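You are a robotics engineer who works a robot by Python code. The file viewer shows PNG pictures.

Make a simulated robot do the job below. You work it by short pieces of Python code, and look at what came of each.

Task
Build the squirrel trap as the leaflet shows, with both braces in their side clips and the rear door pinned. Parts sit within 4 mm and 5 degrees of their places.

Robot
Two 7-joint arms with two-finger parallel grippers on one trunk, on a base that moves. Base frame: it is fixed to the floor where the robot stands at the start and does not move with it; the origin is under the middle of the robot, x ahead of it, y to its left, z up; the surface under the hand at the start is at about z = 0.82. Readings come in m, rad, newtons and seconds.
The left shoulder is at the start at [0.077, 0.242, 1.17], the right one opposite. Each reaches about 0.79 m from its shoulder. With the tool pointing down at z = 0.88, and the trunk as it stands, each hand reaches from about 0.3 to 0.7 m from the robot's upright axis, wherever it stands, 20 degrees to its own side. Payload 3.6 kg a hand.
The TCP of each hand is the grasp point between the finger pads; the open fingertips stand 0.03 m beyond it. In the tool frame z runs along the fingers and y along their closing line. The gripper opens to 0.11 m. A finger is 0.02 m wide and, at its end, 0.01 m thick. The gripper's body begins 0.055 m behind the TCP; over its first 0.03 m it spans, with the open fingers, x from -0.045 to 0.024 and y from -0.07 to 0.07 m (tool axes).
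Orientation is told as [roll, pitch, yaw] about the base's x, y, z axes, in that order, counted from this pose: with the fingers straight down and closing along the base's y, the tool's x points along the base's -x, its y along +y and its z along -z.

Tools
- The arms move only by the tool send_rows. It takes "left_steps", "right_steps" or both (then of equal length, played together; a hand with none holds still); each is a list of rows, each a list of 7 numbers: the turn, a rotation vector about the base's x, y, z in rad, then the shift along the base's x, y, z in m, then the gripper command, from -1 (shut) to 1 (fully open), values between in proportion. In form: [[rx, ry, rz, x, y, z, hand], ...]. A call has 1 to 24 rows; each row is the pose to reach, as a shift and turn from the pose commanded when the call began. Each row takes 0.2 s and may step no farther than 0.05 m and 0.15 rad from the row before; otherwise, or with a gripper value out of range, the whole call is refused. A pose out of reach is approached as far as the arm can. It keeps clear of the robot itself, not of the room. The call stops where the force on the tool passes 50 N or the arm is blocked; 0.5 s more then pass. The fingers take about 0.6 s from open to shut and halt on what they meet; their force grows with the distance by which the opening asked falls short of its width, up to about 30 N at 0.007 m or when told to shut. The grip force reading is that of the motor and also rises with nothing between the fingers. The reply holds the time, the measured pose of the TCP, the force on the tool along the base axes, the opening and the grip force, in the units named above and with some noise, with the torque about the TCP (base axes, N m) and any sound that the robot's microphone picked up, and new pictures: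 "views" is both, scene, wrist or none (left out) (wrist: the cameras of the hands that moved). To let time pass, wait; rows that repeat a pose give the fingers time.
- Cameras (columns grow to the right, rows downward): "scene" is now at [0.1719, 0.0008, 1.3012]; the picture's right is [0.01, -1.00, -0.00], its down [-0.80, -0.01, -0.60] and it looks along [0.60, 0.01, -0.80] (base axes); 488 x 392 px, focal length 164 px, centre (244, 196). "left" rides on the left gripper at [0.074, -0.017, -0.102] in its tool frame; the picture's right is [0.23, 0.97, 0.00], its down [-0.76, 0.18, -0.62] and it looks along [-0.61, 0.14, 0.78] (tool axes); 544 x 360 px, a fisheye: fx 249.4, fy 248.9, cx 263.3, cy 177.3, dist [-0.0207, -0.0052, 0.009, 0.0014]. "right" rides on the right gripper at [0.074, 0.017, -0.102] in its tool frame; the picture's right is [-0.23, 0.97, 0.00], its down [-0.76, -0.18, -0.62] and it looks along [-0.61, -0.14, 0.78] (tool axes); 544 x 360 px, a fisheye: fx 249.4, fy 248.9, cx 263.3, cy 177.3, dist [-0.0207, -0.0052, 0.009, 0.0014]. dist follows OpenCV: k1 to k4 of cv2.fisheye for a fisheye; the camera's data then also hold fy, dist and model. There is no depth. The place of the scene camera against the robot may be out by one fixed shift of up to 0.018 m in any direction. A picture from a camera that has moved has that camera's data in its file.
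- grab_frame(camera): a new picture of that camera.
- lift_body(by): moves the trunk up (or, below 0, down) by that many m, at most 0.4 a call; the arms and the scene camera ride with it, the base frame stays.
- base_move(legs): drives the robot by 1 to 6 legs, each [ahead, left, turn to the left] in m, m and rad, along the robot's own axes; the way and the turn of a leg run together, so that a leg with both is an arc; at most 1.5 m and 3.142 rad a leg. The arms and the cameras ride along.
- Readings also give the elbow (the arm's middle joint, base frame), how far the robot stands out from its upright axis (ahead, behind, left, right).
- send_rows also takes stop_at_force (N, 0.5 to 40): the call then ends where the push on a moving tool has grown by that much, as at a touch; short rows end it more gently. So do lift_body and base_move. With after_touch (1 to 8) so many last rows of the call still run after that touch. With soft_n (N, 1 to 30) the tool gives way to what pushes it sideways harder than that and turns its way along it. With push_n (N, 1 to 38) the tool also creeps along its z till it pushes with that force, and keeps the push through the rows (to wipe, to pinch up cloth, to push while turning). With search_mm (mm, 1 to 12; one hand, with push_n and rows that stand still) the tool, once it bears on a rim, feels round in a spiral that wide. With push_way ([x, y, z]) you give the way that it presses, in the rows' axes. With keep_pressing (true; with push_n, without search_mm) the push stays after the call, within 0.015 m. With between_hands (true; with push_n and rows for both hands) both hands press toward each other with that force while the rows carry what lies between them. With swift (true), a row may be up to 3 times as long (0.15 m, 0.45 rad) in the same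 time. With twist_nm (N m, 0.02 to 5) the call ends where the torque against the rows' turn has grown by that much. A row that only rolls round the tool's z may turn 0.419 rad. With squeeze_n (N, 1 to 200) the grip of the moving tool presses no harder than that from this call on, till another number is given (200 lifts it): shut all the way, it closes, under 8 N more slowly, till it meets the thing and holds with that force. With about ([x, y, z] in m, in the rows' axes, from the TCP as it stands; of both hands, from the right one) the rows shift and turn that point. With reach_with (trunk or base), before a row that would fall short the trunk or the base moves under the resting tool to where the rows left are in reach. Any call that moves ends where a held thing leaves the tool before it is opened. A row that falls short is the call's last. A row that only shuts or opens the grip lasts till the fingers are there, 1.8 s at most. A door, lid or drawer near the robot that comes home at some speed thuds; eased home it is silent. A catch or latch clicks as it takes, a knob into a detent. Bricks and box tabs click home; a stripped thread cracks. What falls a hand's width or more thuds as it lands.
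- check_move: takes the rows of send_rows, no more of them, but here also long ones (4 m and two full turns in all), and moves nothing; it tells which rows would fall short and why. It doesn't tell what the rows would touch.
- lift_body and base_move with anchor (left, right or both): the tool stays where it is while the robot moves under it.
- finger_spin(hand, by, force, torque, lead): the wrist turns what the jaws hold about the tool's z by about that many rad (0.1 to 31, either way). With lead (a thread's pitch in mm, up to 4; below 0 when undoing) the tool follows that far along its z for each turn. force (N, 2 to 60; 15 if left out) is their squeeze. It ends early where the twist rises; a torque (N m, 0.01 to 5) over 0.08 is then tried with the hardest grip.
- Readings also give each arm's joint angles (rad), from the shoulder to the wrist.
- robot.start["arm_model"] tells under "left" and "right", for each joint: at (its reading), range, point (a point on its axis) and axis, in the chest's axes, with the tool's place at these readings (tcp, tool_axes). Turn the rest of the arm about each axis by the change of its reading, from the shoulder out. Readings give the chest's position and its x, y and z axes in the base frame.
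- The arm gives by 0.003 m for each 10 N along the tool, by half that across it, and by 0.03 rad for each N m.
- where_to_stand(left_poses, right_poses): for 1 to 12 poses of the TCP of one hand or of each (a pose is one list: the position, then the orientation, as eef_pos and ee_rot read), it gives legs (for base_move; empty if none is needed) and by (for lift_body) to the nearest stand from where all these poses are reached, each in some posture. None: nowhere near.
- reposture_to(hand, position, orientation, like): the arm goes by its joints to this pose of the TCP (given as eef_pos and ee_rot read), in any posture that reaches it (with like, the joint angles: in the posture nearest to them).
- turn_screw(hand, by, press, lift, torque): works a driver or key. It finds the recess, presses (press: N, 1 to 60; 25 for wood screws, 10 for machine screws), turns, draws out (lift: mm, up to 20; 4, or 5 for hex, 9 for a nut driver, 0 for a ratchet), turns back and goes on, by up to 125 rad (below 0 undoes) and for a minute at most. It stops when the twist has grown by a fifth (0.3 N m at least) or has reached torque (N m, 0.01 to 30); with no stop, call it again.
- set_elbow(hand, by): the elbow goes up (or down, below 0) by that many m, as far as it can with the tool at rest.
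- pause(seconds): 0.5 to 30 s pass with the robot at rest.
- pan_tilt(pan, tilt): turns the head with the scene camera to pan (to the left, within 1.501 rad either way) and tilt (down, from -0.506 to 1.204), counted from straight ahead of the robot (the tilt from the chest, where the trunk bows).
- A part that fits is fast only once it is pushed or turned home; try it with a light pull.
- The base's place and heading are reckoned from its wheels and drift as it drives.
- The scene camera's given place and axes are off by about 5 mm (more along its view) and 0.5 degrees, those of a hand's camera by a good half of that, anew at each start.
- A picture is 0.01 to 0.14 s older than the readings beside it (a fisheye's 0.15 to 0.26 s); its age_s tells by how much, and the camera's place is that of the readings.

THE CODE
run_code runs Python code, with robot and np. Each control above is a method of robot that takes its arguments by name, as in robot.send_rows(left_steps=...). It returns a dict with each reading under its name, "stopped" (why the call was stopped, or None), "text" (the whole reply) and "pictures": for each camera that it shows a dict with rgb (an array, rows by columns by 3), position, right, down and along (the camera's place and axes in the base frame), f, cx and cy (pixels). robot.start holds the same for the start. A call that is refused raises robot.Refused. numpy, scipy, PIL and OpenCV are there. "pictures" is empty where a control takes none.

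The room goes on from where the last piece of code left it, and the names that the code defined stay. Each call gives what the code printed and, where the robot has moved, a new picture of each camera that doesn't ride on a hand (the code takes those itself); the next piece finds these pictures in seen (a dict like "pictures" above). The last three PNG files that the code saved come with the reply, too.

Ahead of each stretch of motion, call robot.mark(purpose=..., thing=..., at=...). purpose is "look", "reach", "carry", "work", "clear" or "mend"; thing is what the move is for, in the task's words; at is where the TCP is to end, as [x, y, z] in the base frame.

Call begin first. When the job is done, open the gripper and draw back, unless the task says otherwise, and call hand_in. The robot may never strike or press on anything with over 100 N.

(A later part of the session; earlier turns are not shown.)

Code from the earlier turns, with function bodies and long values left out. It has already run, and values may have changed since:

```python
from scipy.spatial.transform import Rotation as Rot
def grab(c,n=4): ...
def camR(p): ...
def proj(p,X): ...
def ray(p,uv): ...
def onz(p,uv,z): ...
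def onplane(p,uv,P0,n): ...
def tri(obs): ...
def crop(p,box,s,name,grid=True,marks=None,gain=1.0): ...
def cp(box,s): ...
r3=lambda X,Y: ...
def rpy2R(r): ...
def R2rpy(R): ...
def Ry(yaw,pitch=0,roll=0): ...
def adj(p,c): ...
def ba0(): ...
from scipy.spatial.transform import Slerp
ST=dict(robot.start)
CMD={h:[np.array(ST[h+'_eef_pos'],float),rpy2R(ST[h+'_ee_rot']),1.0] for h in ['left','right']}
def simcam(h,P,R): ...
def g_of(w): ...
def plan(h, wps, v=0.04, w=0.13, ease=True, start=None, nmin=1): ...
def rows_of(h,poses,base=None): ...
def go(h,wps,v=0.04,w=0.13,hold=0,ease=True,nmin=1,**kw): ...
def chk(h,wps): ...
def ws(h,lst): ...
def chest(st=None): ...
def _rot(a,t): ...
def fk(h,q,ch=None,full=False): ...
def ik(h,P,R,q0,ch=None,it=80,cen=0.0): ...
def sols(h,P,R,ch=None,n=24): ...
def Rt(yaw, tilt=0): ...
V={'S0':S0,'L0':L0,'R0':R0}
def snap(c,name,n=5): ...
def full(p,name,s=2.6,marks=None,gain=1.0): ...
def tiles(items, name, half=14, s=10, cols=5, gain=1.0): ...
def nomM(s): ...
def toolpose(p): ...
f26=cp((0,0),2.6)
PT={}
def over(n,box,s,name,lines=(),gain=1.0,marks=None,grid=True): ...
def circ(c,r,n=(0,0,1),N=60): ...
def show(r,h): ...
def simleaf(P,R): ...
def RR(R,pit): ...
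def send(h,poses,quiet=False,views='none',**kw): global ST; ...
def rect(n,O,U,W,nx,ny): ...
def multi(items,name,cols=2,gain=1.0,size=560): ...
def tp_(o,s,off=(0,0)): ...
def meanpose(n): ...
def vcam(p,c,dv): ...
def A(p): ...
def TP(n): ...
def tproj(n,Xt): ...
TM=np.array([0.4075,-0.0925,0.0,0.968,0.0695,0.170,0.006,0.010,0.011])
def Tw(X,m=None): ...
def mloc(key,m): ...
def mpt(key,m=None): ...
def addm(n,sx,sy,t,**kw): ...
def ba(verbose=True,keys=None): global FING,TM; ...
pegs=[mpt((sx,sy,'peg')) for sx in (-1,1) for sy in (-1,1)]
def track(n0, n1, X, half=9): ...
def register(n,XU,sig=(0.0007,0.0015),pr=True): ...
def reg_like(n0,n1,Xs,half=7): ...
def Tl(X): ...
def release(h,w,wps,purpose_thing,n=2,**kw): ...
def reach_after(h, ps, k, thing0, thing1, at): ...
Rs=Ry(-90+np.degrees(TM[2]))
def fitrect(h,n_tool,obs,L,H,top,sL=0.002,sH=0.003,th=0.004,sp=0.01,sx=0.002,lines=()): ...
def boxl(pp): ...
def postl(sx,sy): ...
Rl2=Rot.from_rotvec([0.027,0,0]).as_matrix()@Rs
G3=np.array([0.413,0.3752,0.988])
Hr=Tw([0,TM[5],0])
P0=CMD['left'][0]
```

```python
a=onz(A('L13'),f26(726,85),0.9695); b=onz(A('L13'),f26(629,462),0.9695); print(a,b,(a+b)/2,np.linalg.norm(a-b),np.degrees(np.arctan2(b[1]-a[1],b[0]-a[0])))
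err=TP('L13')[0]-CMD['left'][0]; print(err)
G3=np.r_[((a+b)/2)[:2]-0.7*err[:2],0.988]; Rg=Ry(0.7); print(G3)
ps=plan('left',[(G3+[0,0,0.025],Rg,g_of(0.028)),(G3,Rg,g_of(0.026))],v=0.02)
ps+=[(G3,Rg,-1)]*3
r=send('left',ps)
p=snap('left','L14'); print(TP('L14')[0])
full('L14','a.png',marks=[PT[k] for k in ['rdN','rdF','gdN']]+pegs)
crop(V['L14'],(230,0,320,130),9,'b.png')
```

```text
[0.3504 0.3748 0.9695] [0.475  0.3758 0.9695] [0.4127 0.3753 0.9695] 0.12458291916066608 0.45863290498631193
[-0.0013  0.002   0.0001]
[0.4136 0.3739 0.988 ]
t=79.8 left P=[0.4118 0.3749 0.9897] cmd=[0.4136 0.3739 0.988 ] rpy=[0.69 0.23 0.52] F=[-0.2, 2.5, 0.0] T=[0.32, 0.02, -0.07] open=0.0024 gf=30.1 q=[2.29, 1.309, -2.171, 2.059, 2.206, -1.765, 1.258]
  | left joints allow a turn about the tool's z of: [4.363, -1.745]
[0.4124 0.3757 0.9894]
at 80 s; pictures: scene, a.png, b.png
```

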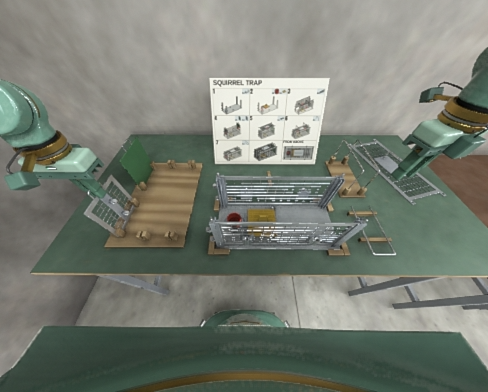

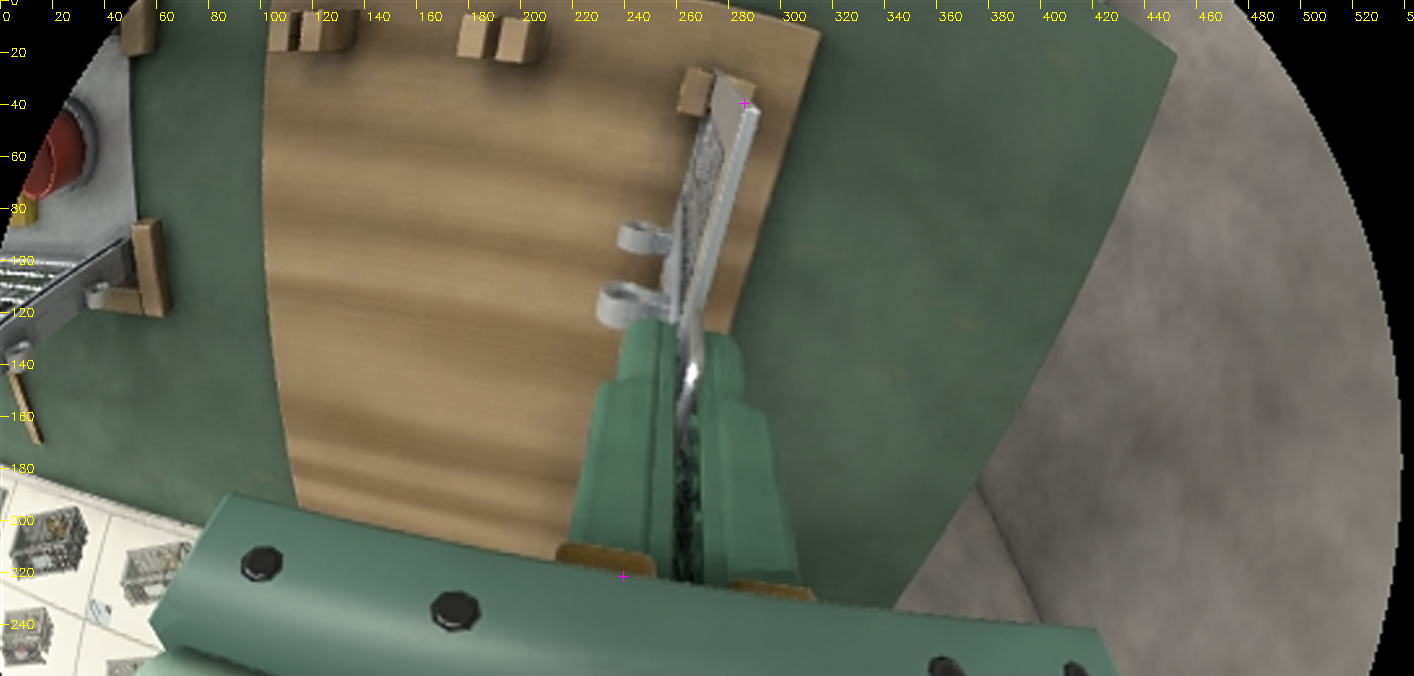

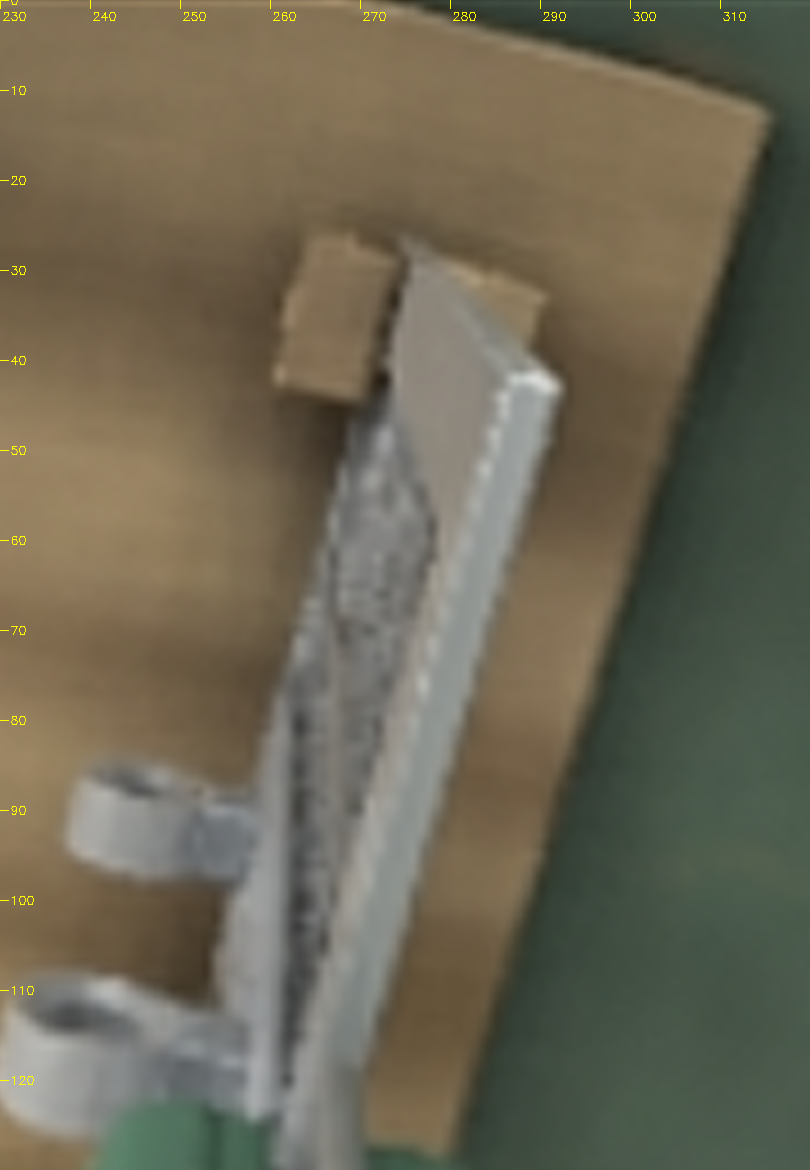

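```python
Rd=Ry(-180+np.degrees(TM[2]))
robot.mark(purpose='carry',thing='rear door',at=[float(Hr[0]),float(Hr[1]),0.984])
r=go('left',[([0.4133,0.3748,1.03],Ry(0.3),None),([0.412,0.27,1.125],Ry(-85),None),([Hr[0]+0.002,Hr[1]+0.02,1.165],Ry(-172),None),([Hr[0]+0.0015,Hr[1],1.139],Rd,None)],v=0.04,w=0.13,hold=2)
p=snap('left','L15'); print(TP('L15')[0]); p=snap('scene','S7'); p=snap('right','R21')
full('L15','a.png',marks=pegs)
over('L15',(245,0,315,60),14,'b.png',postl(1,1))
crop(V['S7'],(170,110,270,260),7,'c.png')
```

```text
t=86.1 left P=[0.4037 0.0791 1.1396] cmd=[0.4071 0.078  1.139 ] rpy=[   0.34    0.06 -179.62] F=[1.3, 0.5, -1.6] T=[-0.02, 0.0, 0.0] open=0.0024 gf=29.9 q=[2.03, 0.468, -1.388, 1.895, 2.717, -2.213, -0.859]
  | left joints allow a turn about the tool's z of: [2.443, -4.538]
[0.4042 0.0791 1.1386]
at 86 s; pictures: scene, a.png, b.png, c.png
```

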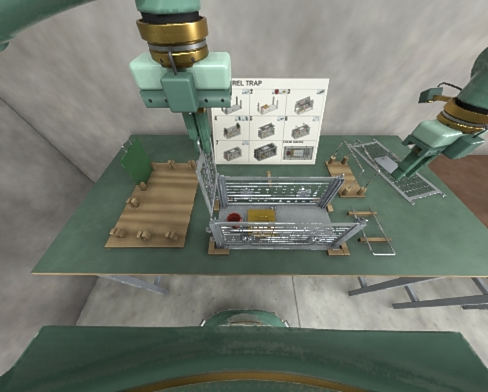

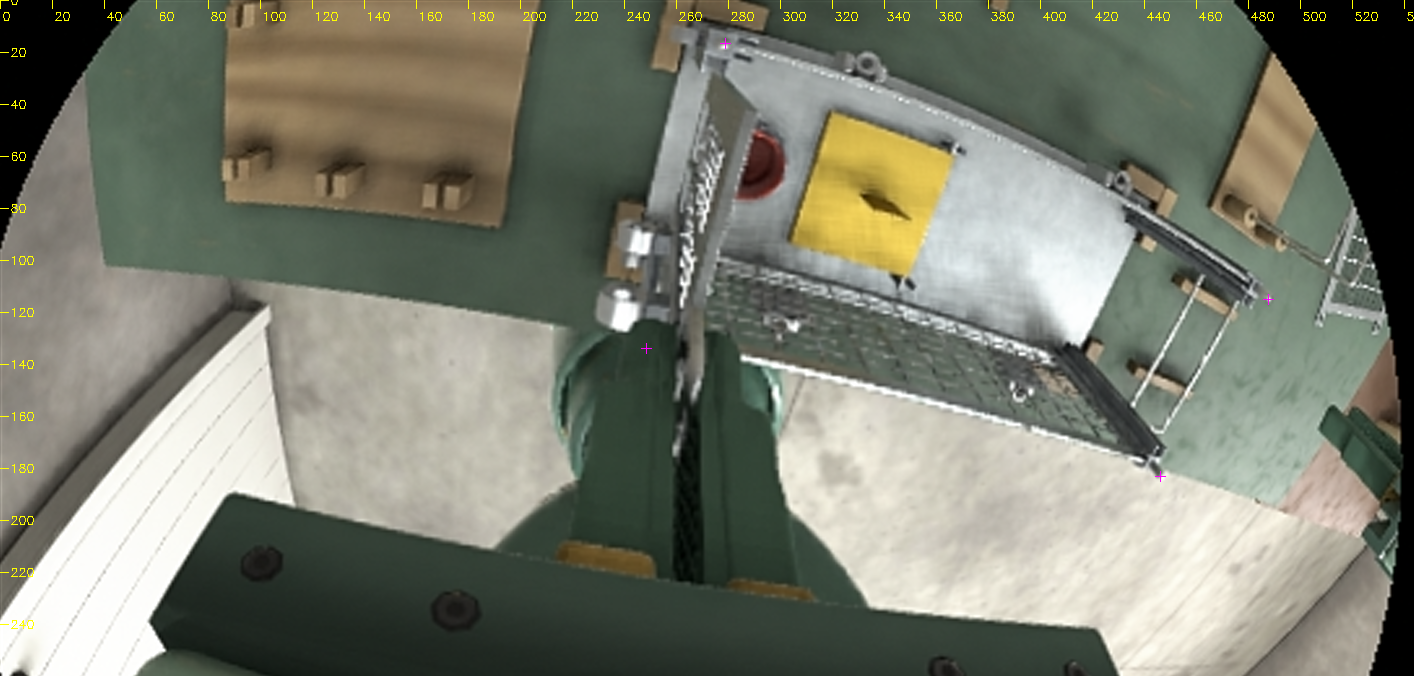

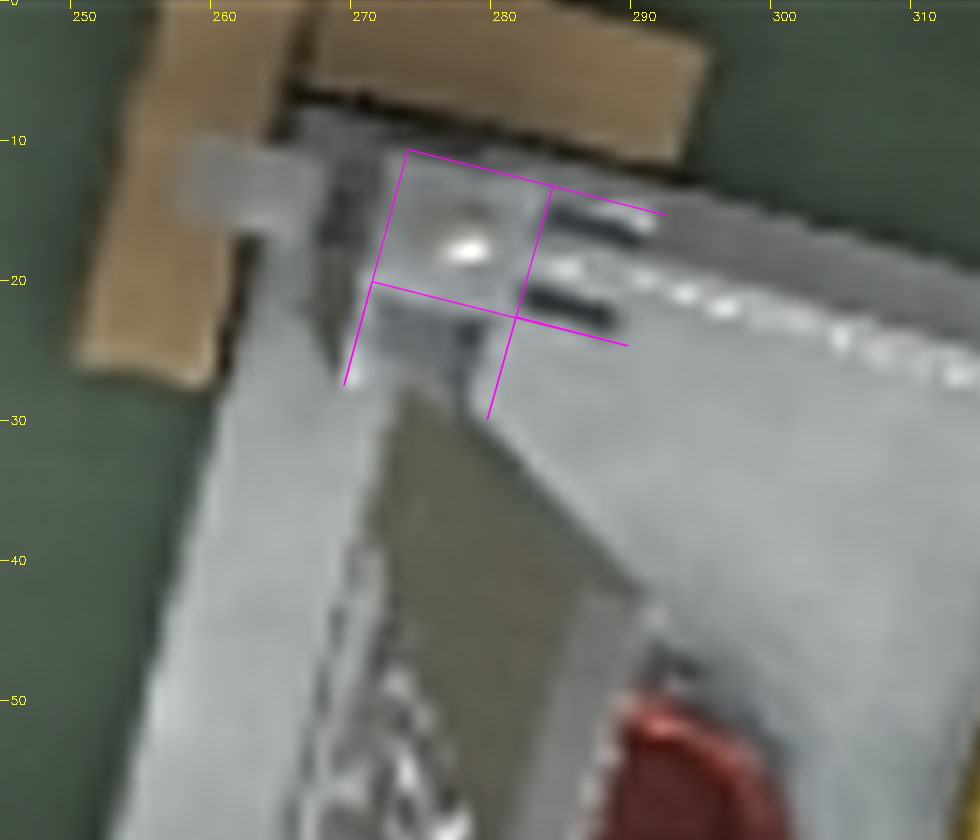

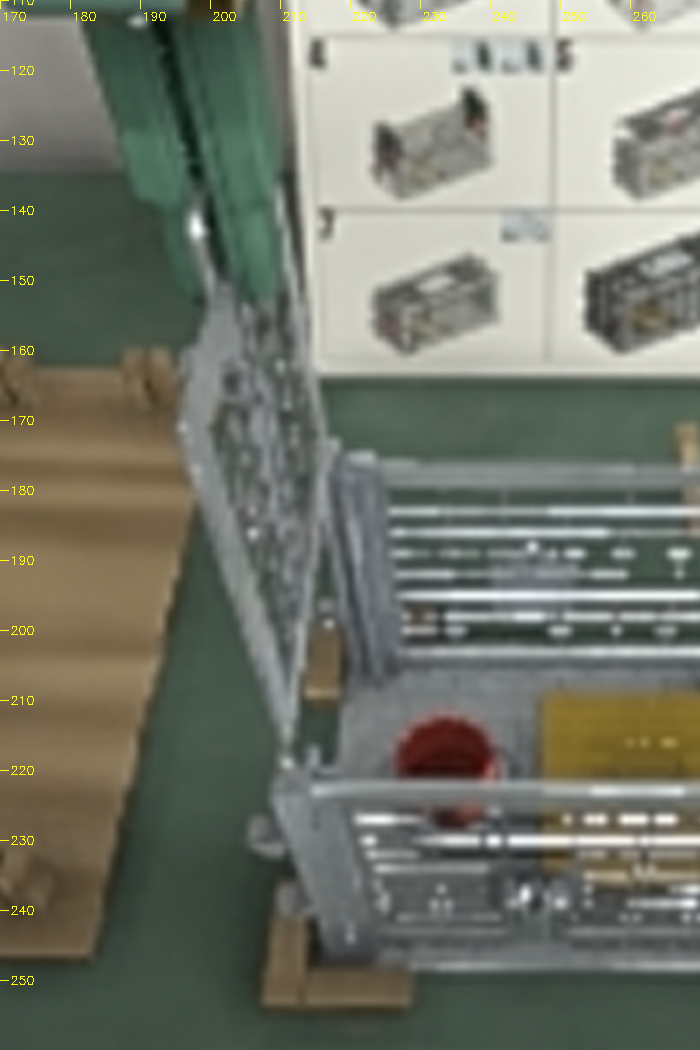

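```python
register('L15',[(mpt((1,1,'oc')),(273.4,10.8)),(mpt((1,1,'do')),(269.8,27.6)),(mpt((1,1,'so')),(291.6,15.6)),(mpt((1,1,'peg')),(278.0,17.0)),(mpt((1,1,'ic')),(281.0,22.8)),(mpt((-1,-1,'peg')),f26(1159,472)),(mpt((1,-1,'peg')),f26(1263,297))],sig=(0.001,0.002))
P,R=TP('L15'); c=A('L15'); print(Tl(P)*1000)
for nm,uv,zt in [('bot +y',(273.6,27.6),0.160),('top +y',(286.5,41.3),0.020),('top -y',(291.8,43.0),0.020)]:
    X=onz(c,uv,P[2]-zt); print(nm,Tl(X)*1000,((X-P)@R)*1000)
for uv in [(272.5,21.2),(279.5,23.2)]: print('core face',Tl(onz(c,uv,TM[3]))*1000)
P,R=TP('L14'); c=A('L14')
for nm,uv,zt in [('bot',(274.3,26.0),0.160),('top',(286.7,40.8),0.020),('top',(292.4,42.5),0.020)]:
    X=onz(c,uv,P[2]-zt); print(nm,((X-P)@R)*1000)
```

```text
L15 dv [ 0.3  0.   2.4 -1.5 -0.2 -1.1] res [ 0.1  0.1 -0.5  0.   0.1  0.1  0.1  0.  -0.  -0.4 -0.5  0.6  0.8 -0.2]
[ -1.1273 171.0605 175.11  ]
bot +y [ 57.8035 171.7677  15.11  ] [ 59.288   -1.6256 159.8613]
top +y [ 60.4455 172.4178 155.11  ] [61.6196 -1.369  19.8545]
top -y [ 60.2983 169.8138 155.11  ] [61.4675  1.2346 19.8716]
core face [ 63.7321 173.7592   0.    ]
core face [ 63.3901 166.1482   0.    ]
bot [ 61.1136  -1.3541 160.0717]
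top [61.8633 -1.316  20.0669]
top [61.7628  1.4726 20.0925]
at 86 s; pictures: none, as the robot has not moved
```

```python
def door_path(h,k_tool,corner_now,th_now,steps,dy):
    # steps: (xc,zc,theta) of the leading bottom corner in trap axes (mm, rad); returns commanded waypoints
    P0,R0_,_=CMD[h]; C0=P0+R0_@k_tool; ex=np.array([np.cos(TM[2]),np.sin(TM[2]),0]); ey=np.array([-ex[1],ex[0],0]); W=[]
    for xc,zc,th in steps:
        Rn=Rot.from_rotvec(ey*(th-th_now)).as_matrix()@R0_
        C=C0+ex*(xc-corner_now[0])/1000+np.array([0,0,(zc-corner_now[1])/1000])+ey*dy/1000
        W.append((C-Rn@k_tool,Rn,None))
    return W
kt=np.array([0.0595,0,0.1607])
W=door_path('left',kt,(58.2,12.5),0.0186,[(60.8,3,0.055),(61.2,-3.5,0.055),(63.2,-4.5,0.045),(62.8,-6,0.0),(62.4,-14,0.0)],-0.4)
for w in W: print(w[0],np.degrees(R2rpy(w[1])))
ps=plan('left',W,v=0.003,w=0.015,ease=False); print(len(ps))
r=send('left',ps,stop_at_force=4)
p=snap('left','L16'); print(TP('L16')[0])
over('L16',(245,0,315,60),14,'b.png',postl(1,1)); p=snap('scene','S8'); crop(V['S8'],(170,110,270,260),7,'c.png')
```

```text
[0.4156 0.0777 1.1316] [  -0.       -2.0856 -179.6802]
[0.416  0.0777 1.1251] [  -0.       -2.0856 -179.6802]
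[0.4164 0.0777 1.1235] [   0.       -1.5126 -179.6802]
[0.4088 0.0776 1.1194] [   0.        1.0657 -179.6802]
[0.4084 0.0776 1.1114] [   0.        1.0657 -179.6802]
13
t=89.2 left P=[0.4069 0.0784 1.1112] cmd=[0.4084 0.0776 1.1114] rpy=[   0.06    0.8  -179.51] F=[0.1, -0.3, -2.1] T=[0.03, 0.02, 0.02] open=0.0024 gf=30.2 q=[1.96, 0.475, -1.395, 1.941, 2.618, -2.183, -0.859]
  | left joints allow a turn about the tool's z of: [2.618, -4.712]
[0.4065 0.0787 1.1104]
at 89 s; pictures: scene, b.png, c.png
```

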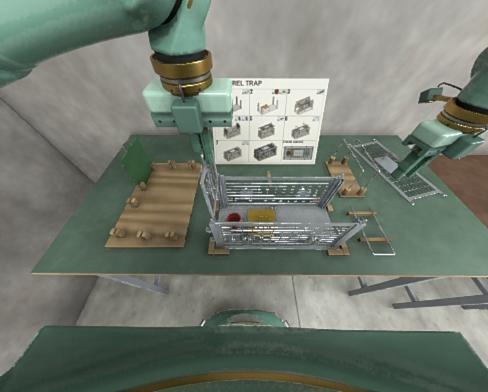

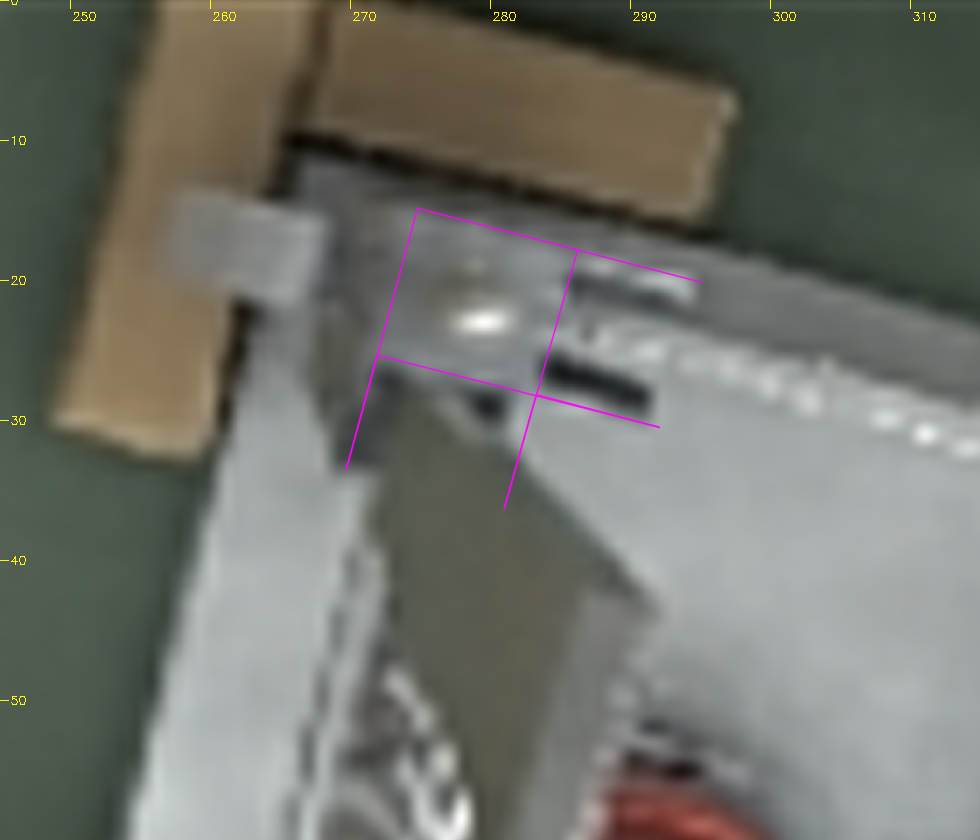

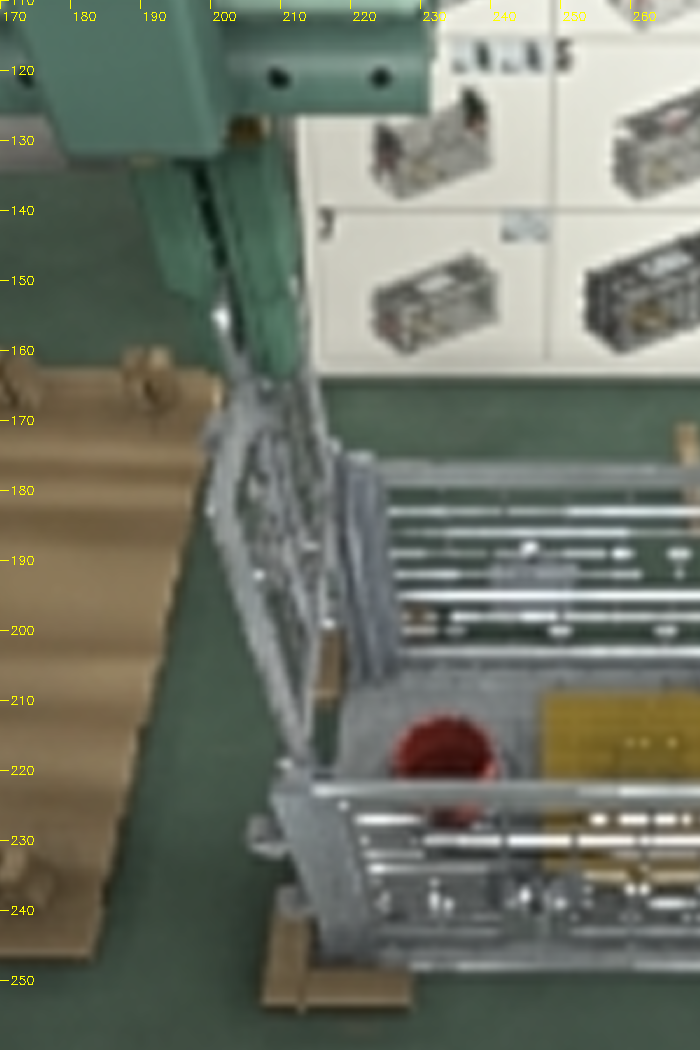

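```python
P1=CMD['left'][0]
r=go('left',[([P1[0]-0.0005,P1[1],0.979],None,None)],v=0.007,ease=False,stop_at_force=9)
p=snap('left','L17'); print(TP('L17')[0]); full('L17','a.png',marks=pegs)
```

```text
t=95.3 left P=[0.4087 0.0796 0.9858] cmd=[0.4079 0.0776 0.9858] rpy=[   0.06    0.97 -179.51] F=[0.7, 0.1, -1.5] T=[0.03, -0.01, -0.03] open=0.0024 gf=30.2 q=[1.613, 0.492, -1.426, 2.037, 2.215, -2.094, -0.887]
  | left joints allow a turn about the tool's z of: [2.618, -4.887] | stopped in row 19 (left hand): the force on the tool changed by as much as was asked; the commanded pose now lies on the row's line, as far along as the tool got
[0.4077 0.079  0.9851]
at 95 s; pictures: scene, a.png
```

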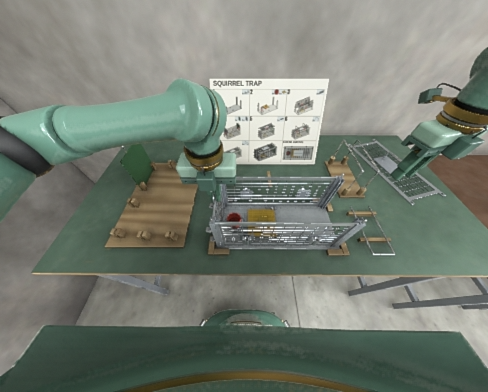

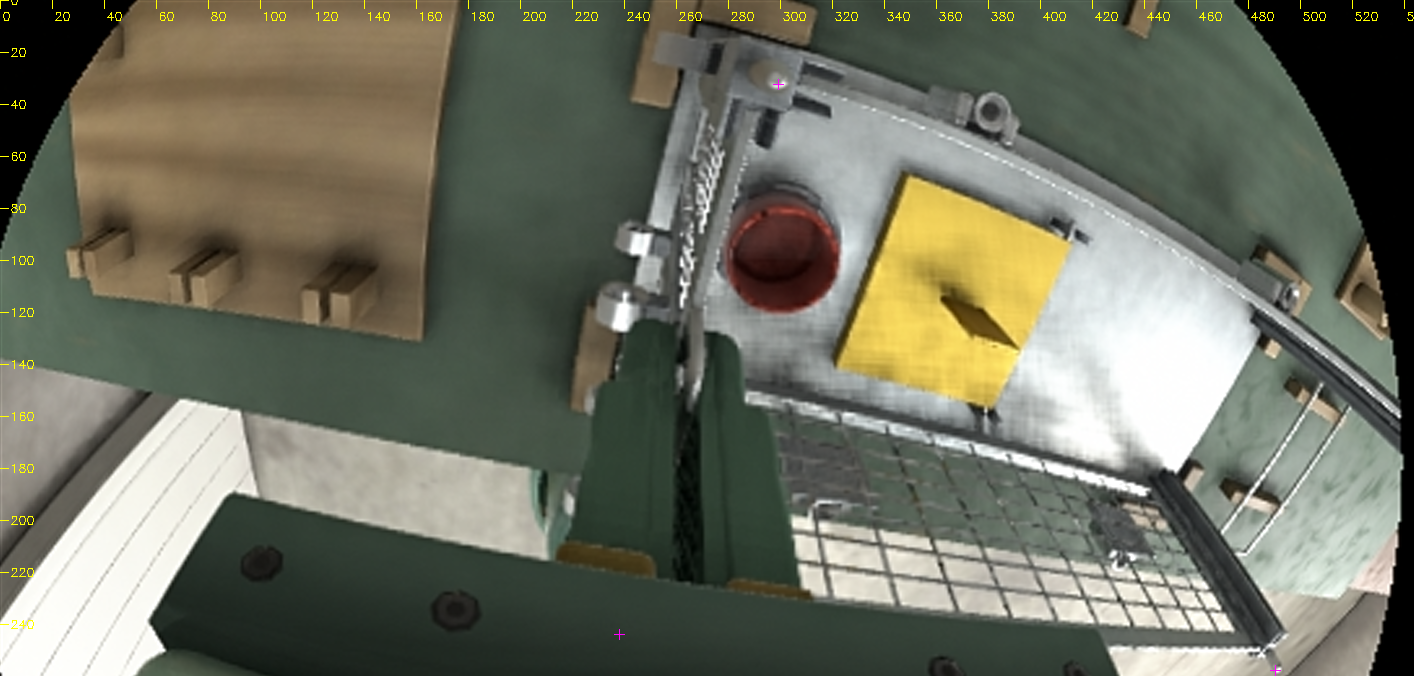

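```python
def chest_at(bx,by,hd=0,dz=0):
    c,C=chest(robot.start); Rz=Rot.from_euler('z',hd).as_matrix()
    return Rz@c+[bx,by,dz],Rz@C
def follow(h,q,wps,ch,P0=None,n=8):
    # walk through poses from joint state q; returns margins
    out=[];P,R=fk(h,q,ch)
    for Pn,Rn in wps:
        sl=Slerp([0,1],Rot.from_matrix([R,Rn])); worst=0
        for t in np.linspace(0,1,n+1)[1:]:
            q,e,m=ik(h,P+(np.array(Pn)-P)*t,sl(t).as_matrix(),q,ch,it=22,cen=0.1); worst=max(worst,e)
        P,R=np.array(Pn),Rn; out.append((round(worst*1000,1),round(m,2),q.round(2)))
    return out
qR=np.array(ST['right_joint angles']);qL=np.array(ST['left_joint angles'])
for bx,by in [(0,-0.13),(0,-0.16),(0.02,-0.14)]:
    ch=chest_at(bx,by); print('stand',bx,by)
    for o in follow('left',qL,[([0.4076,-0.262,1.16],Ry(-180)),([0.4076,-0.262,0.985],Ry(-180))],ch): print('  L',o)
    for o in follow('right',qR,[([0.672,-0.606,0.95],Rt(-164.3,20)),([0.672,-0.606,0.875],Rt(-164.3,20)),([0.6,-0.5,1.08],Rt(-140,20)),([0.4066,-0.1,1.03],Rt(-90,20)),([0.6,-0.357,0.96],Rt(-180,20)),([0.4,-0.002,1.11],Rt(-180,20)),([0.4,-0.002,0.99],Rt(-180,20))],ch): print('  R',o)
```

```text
stand 0 -0.13
  L (np.float64(0.0), np.float64(0.18), array([ 2.14, -0.22, -1.45,  1.19,  2.69, -2.16, -0.93]))
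  L (np.float64(0.0), np.float64(0.22), array([ 1.74, -0.18, -1.56,  1.39,  2.2 , -1.92, -0.95]))
  R (np.float64(0.0), np.float64(0.56), array([ 1.66,  0.73, -1.59,  0.6 , -1.79,  1.38, -0.83]))
  R (np.float64(0.0), np.float64(0.33), array([ 1.51,  0.61, -1.53,  0.37, -1.71,  1.26, -0.94]))
  R (np.float64(0.0), np.float64(0.94), array([ 1.95,  0.97, -1.63,  1.32, -1.87,  1.67, -0.85]))
  R (np.float64(0.0), np.float64(0.59), array([ 1.84,  0.35, -1.57,  1.92, -1.87,  1.45, -0.42]))
  R (np.float64(0.0), np.float64(0.65), array([ 1.81,  0.72, -1.78,  1.6 , -2.21,  1.41,  0.55]))
  R (np.float64(0.0), np.float64(0.23), array([ 2.24, -0.17, -1.64,  1.57, -1.96,  1.78,  1.17]))
  R (np.float64(0.0), np.float64(0.18), array([ 2.04, -0.22, -1.83,  1.64, -2.09,  1.58,  1.41]))
stand 0 -0.16
  L (np.float64(0.0), np.float64(0.17), array([ 2.15, -0.11, -1.47,  1.32,  2.7 , -2.12, -0.93]))
  L (np.float64(0.0), np.float64(0.32), array([ 1.76, -0.08, -1.58,  1.51,  2.2 , -1.89, -0.94]))
  R (np.float64(0.0), np.float64(0.73), array([ 1.67,  0.76, -1.6 ,  0.77, -1.83,  1.35, -0.68]))
  R (np.float64(0.0), np.float64(0.59), array([ 1.51,  0.69, -1.56,  0.63, -1.77,  1.21, -0.72]))
  R (np.float64(0.0), np.float64(0.94), array([ 1.95,  0.94, -1.63,  1.37, -1.87,  1.65, -0.76]))
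  R (np.float64(0.0), np.float64(0.66), array([ 1.85,  0.26, -1.58,  1.85, -1.87,  1.44, -0.39]))
  R (np.float64(0.0), np.float64(0.66), array([ 1.82,  0.65, -1.8 ,  1.59, -2.2 ,  1.41,  0.61]))
  R (np.float64(0.0), np.float64(0.13), array([ 2.24, -0.27, -1.65,  1.43, -1.95,  1.78,  1.14]))
  R (np.float64(0.0), np.float64(0.09), array([ 2.02, -0.31, -1.81,  1.52, -2.1 ,  1.61,  1.36]))
stand 0.02 -0.14
  L (np.float64(0.0), np.float64(0.17), array([ 2.16, -0.17, -1.45,  1.31,  2.7 , -2.12, -0.88]))
  L (np.float64(0.0), np.float64(0.26), array([ 1.76, -0.14, -1.58,  1.5 ,  2.21, -1.89, -0.89]))
  R (np.float64(0.0), np.float64(0.84), array([ 1.67,  0.86, -1.6 ,  0.88, -1.83,  1.35, -0.66]))
  R (np.float64(0.0), np.float64(0.73), array([ 1.5 ,  0.8 , -1.56,  0.76, -1.77,  1.2 , -0.68]))
  R (np.float64(0.0), np.float64(0.95), array([ 1.95,  1.02, -1.61,  1.45, -1.89,  1.67, -0.78]))
  R (np.float64(0.0), np.float64(0.54), array([ 1.85,  0.33, -1.57,  1.97, -1.89,  1.44, -0.33]))
  R (np.float64(0.0), np.float64(0.62), array([ 1.82,  0.74, -1.79,  1.7 , -2.24,  1.43,  0.62]))
  R (np.float64(0.0), np.float64(0.19), array([ 2.26, -0.21, -1.63,  1.58, -1.95,  1.78,  1.22]))
  R (np.float64(0.0), np.float64(0.14), array([ 2.05, -0.26, -1.81,  1.66, -2.1 ,  1.6 ,  1.45]))
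at 95 s; pictures: none, as the robot has not moved
```

```python
P0=CMD['left'][0]; G4=np.array([0.593,0.3775,0.989]); R4=Ry(-179.4)
chk('left',[(P0+[0,0,0.06],None,None),([0.5,0.22,1.07],None,None),(G4+[0,0,0.052],R4,None),(G4,None,None),(G4+[0,0,0.05],None,None),([0.5,0.15,1.16],None,None)])
robot.mark(purpose='clear',thing='rear door',at=[float(a) for a in P0+[0,0,0.055]])
r=send('left',release('left',0.026,[(P0+[0.002,0.002,0.055],Rd,None)],'',v=0.03,ease=False),quiet=True)
robot.mark(purpose='reach',thing='green front door',at=[float(a) for a in G4])
r=go('left',[([0.49,0.22,1.07],None,None),(G4+[0,0,0.052],R4,g_of(0.032))],v=0.045,hold=2)
p=snap('left','L18'); print(TP('L18')[0])
full('L18','a.png',marks=[PT[k] for k in ['gdN']]+pegs)
```

```text
every row is in reach
t=101.2 left P=[0.5934 0.3805 1.0412] cmd=[0.593  0.3775 1.041 ] rpy=[   0.11   -0.11 -179.16] F=[0.5, -0.2, 0.3] T=[0.0, -0.04, 0.03] open=0.0318 gf=0.1 q=[1.6, 0.764, -1.096, 1.143, 2.224, -2.395, -1.904]
  | left joints allow a turn about the tool's z of: [1.396, -5.411]
[0.5932 0.3799 1.0404]
at 101 s; pictures: scene, a.png
```

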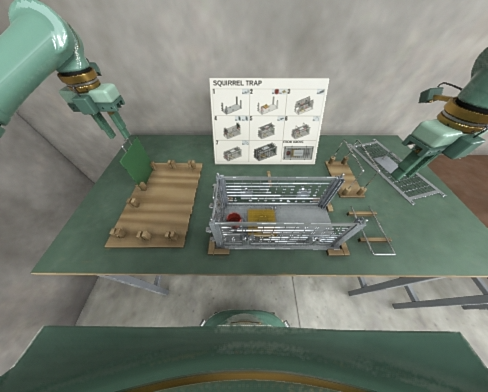

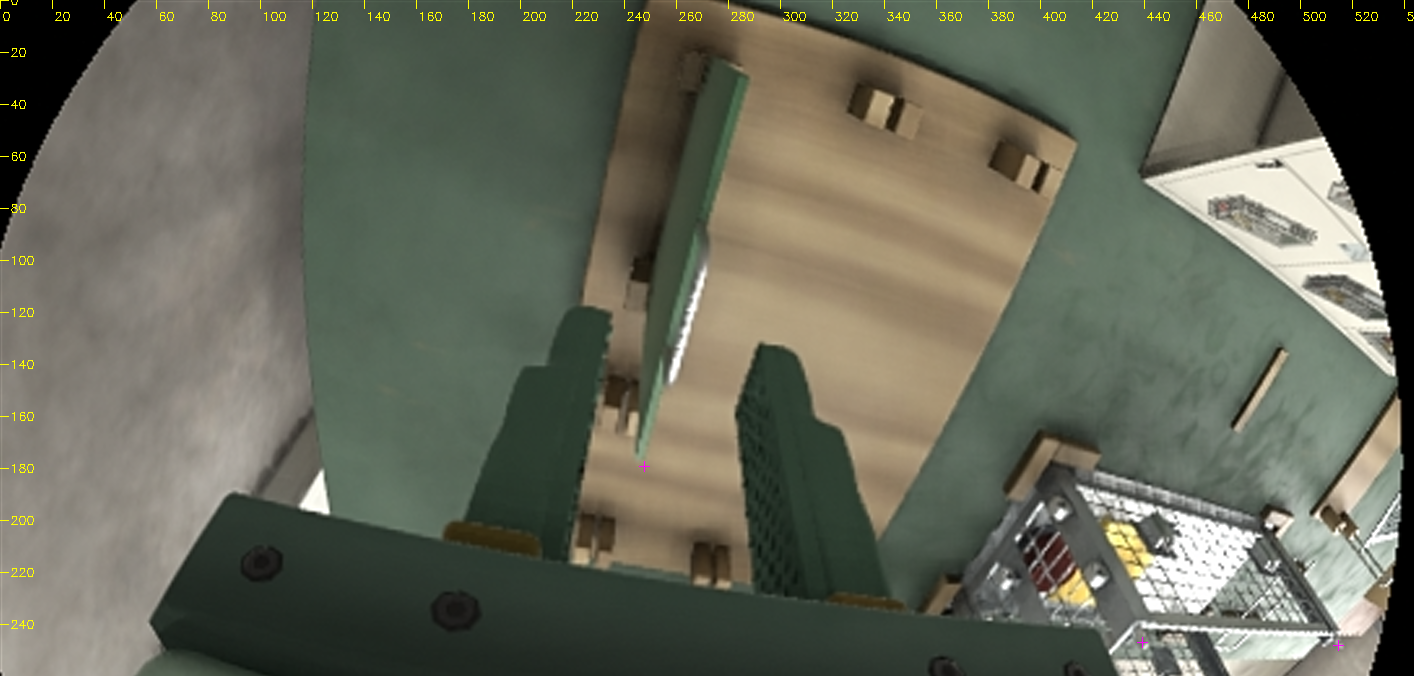

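```python
a=onz(A('L18'),f26(743,75),0.9695); b=onz(A('L18'),f26(641,459),0.9695); print(a,b,(a+b)/2,np.linalg.norm(a-b),np.degrees(np.arctan2(a[1]-b[1],a[0]-b[0])))
err=TP('L18')[0]-CMD['left'][0]; print(err)
G4=np.r_[((a+b)/2)[:2]-0.5*err[:2],0.988]; print(G4)
ps=plan('left',[(G4+[0,0,0.025],R4,g_of(0.028)),(G4,R4,g_of(0.026))],v=0.02)
ps+=[(G4,R4,-1)]*3
r=send('left',ps)
p=snap('left','L19'); print(TP('L19')[0])
full('L19','a.png')
crop(V['L19'],(245,0,315,60),14,'b.png',gain=1.3)
```

```text
[0.6582 0.3788 0.9695] [0.5318 0.3771 0.9695] [0.595  0.3779 0.9695] 0.12637013475690598 0.8038532175490845
[ 0.0002  0.0024 -0.0006]
[0.5949 0.3767 0.988 ]
t=103.4 left P=[0.5938 0.3774 0.9862] cmd=[0.5949 0.3767 0.988 ] rpy=[  -0.4    -0.17 -179.28] F=[0.4, 2.5, 0.2] T=[0.26, 0.0, -0.07] open=0.0026 gf=30.4 q=[1.471, 0.759, -1.051, 1.161, 2.07, -2.267, -1.995]
  | left joints allow a turn about the tool's z of: [1.222, -5.236]
[0.5939 0.3779 0.9861]
at 103 s; pictures: scene, a.png, b.png
```

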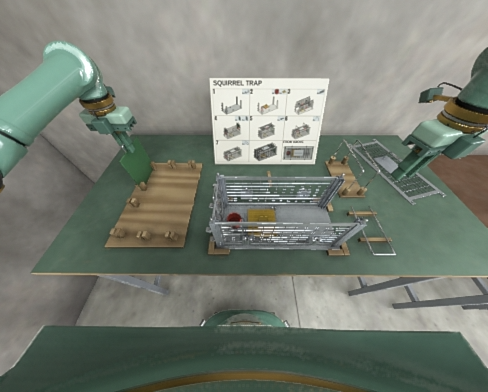

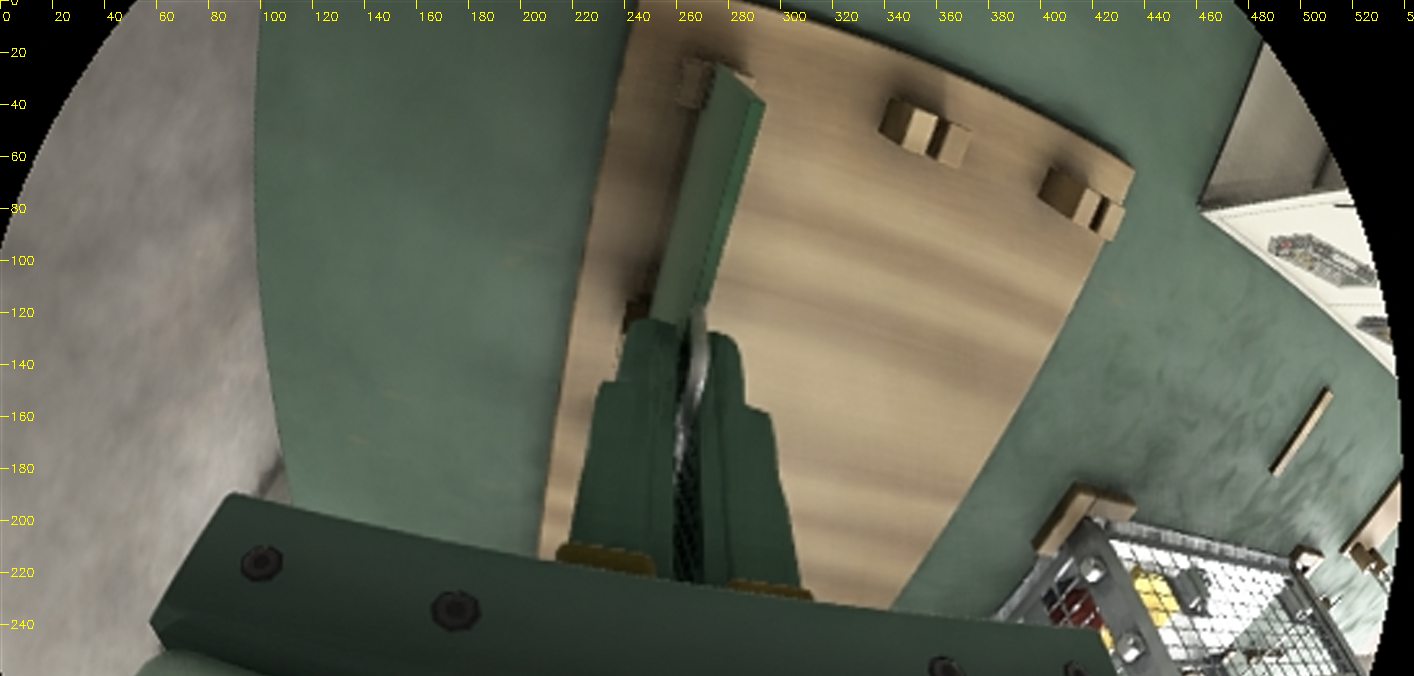

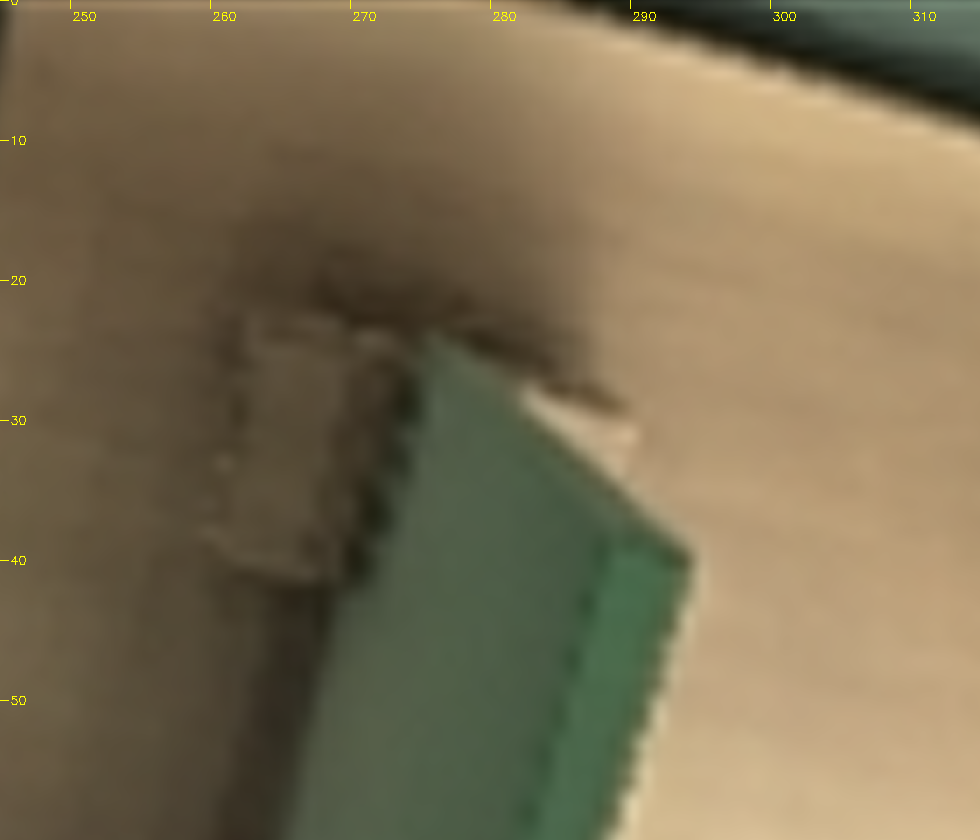

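```python
def drive(legs,**kw):
    global ST
    o=np.array(ST['robot x, y, heading'],float); r=robot.base_move(legs=legs,**kw); ST=r; n=np.array(r['robot x, y, heading'],float)
    Rz=Rot.from_euler('z',n[2]-o[2]).as_matrix()
    for h in CMD:
        CMD[h][0]=Rz@(CMD[h][0]-[o[0],o[1],0])+[n[0],n[1],0]; CMD[h][1]=Rz@CMD[h][1]
    print('base',o,'->',n,r['stopped'],r['stands out']); show(r,'left'); show(r,'right'); return r
Hg=Tw([0,-TM[5],0]); print(Hg)
robot.mark(purpose='carry',thing='green front door',at=[float(Hg[0]),float(Hg[1]),0.983])
r=go('left',[([0.5945,0.3775,1.03],Ry(-179.7),None),([0.54,0.29,1.14],None,None),([0.47,0.14,1.168],Rd,None)],v=0.045)
r=drive([[0,-0.145,0]])
```

```text
[ 0.4075 -0.2621  0.9658]
t=105.8 left P=[0.4693 0.1392 1.1677] cmd=[0.47  0.14  1.168] rpy=[  -0.29    0.11 -179.74] F=[0.2, 0.5, -1.0] T=[0.02, -0.02, -0.03] open=0.0026 gf=30.2 q=[2.131, 0.564, -1.513, 1.674, 2.758, -2.262, -1.157]
  | left joints allow a turn about the tool's z of: [2.094, -4.712]
base [ 0.0008 -0.0009  0.    ] -> [-0.0042 -0.1469 -0.003 ] None [0.57, 0.27, 0.448, 0.597]
t=107.6 left P=[ 0.47   -0.0076  1.1667] cmd=[ 0.4654 -0.0074  1.168 ] rpy=[  -0.17    0.11 -179.62] F=[-0.6, 0.0, -1.2] T=[-0.01, 0.03, 0.02] open=0.0026 gf=29.9 q=[2.131, 0.565, -1.513, 1.674, 2.758, -2.26, -1.159]
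t=107.6 right P=[ 0.4421 -0.5169  1.04  ] cmd=[ 0.4339 -0.5173  1.04  ] rpy=[  -0.06   -0.23 -164.67] F=[-0.6, -0.1, -0.2] T=[0.01, 0.0, 0.01] open=0.0236 gf=0.0 q=[2.053, 1.243, -1.763, 1.929, -2.103, 2.016, -0.255]
at 108 s; pictures: scene
```

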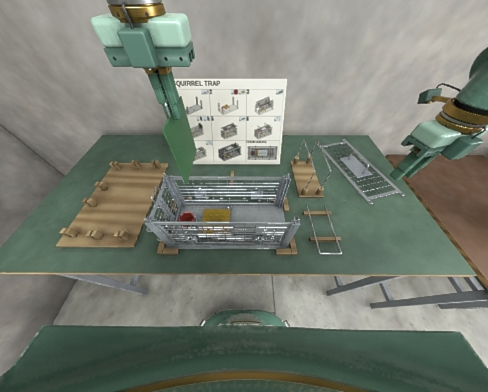

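```python
print(ST['text'])
p=snap('scene','S9'); print(p['position'],V['S8']['position'],camR(p)@camR(V['S8']).T)
p=snap('left','L20'); print(TP('L20')[0]); p=snap('right','R22'); print(TP('R22')[0])
full('L20','a.png',marks=pegs+[PT['leafBR'],PT['pinNL'],PT['pinFL']]); full('R22','b.png',marks=pegs+[PT[k] for k in ['pinFL','pinFR','pinNL','pinNR','roofhNL','roofhNR']])
crop(A('S9'),(130,70,420,260),5,'c.png',marks=pegs+[PT[k] for k in ['pinFL','pinFR','pinNL','pinNR','roofhNL','roofhNR','leafBR','leafTR','br1N','br2N']])
```

```text
time_s: 107.6
left_eef_pos: [0.47, -0.0076, 1.1667]
left_ee_rot: [-0.003, 0.002, -3.135]
left_force: [-0.6, 0.0, -1.2]
left_ft_torque: [-0.01, 0.03, 0.02]
left_opening: 0.0026
left_grip_force: 29.9
left_joint angles: [2.131, 0.565, -1.513, 1.674, 2.758, -2.26, -1.159]
left_elbow: [0.3334, 0.2372, 1.2824]
right_eef_pos: [0.4421, -0.5169, 1.04]
right_ee_rot: [-0.001, -0.004, -2.874]
right_force: [-0.6, -0.1, -0.2]
right_ft_torque: [0.01, 0.0, 0.01]
right_opening: 0.0236
right_grip_force: 0.0
right_joint angles: [2.053, 1.243, -1.763, 1.929, -2.103, 2.016, -0.255]
right_elbow: [0.2002, -0.6744, 1.2061]
trunk travel left (down, up): [-0.288, 0.475]
robot x, y, heading: [-0.0042, -0.1469, -0.003]
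stands out: [0.57, 0.27, 0.448, 0.597]
chest position: [0.0577, -0.1472, 1.1749]
chest axes: [[0.9873, 0.0008, -0.159], [-0.0007, 1.0, 0.0006], [0.159, -0.0005, 0.9873]]
head pan, tilt: [0.01, 0.925]
[ 0.1718 -0.1467  1.3027] [0.172  0.0008 1.3011] [[ 1.     -0.0002  0.0008]
 [ 0.0002  1.     -0.0001]
 [-0.0008  0.0001  1.    ]]
[ 0.4696 -0.0073  1.1672]
[ 0.4413 -0.5167  1.0406]
at 108 s; pictures: a.png, b.png, c.png
```

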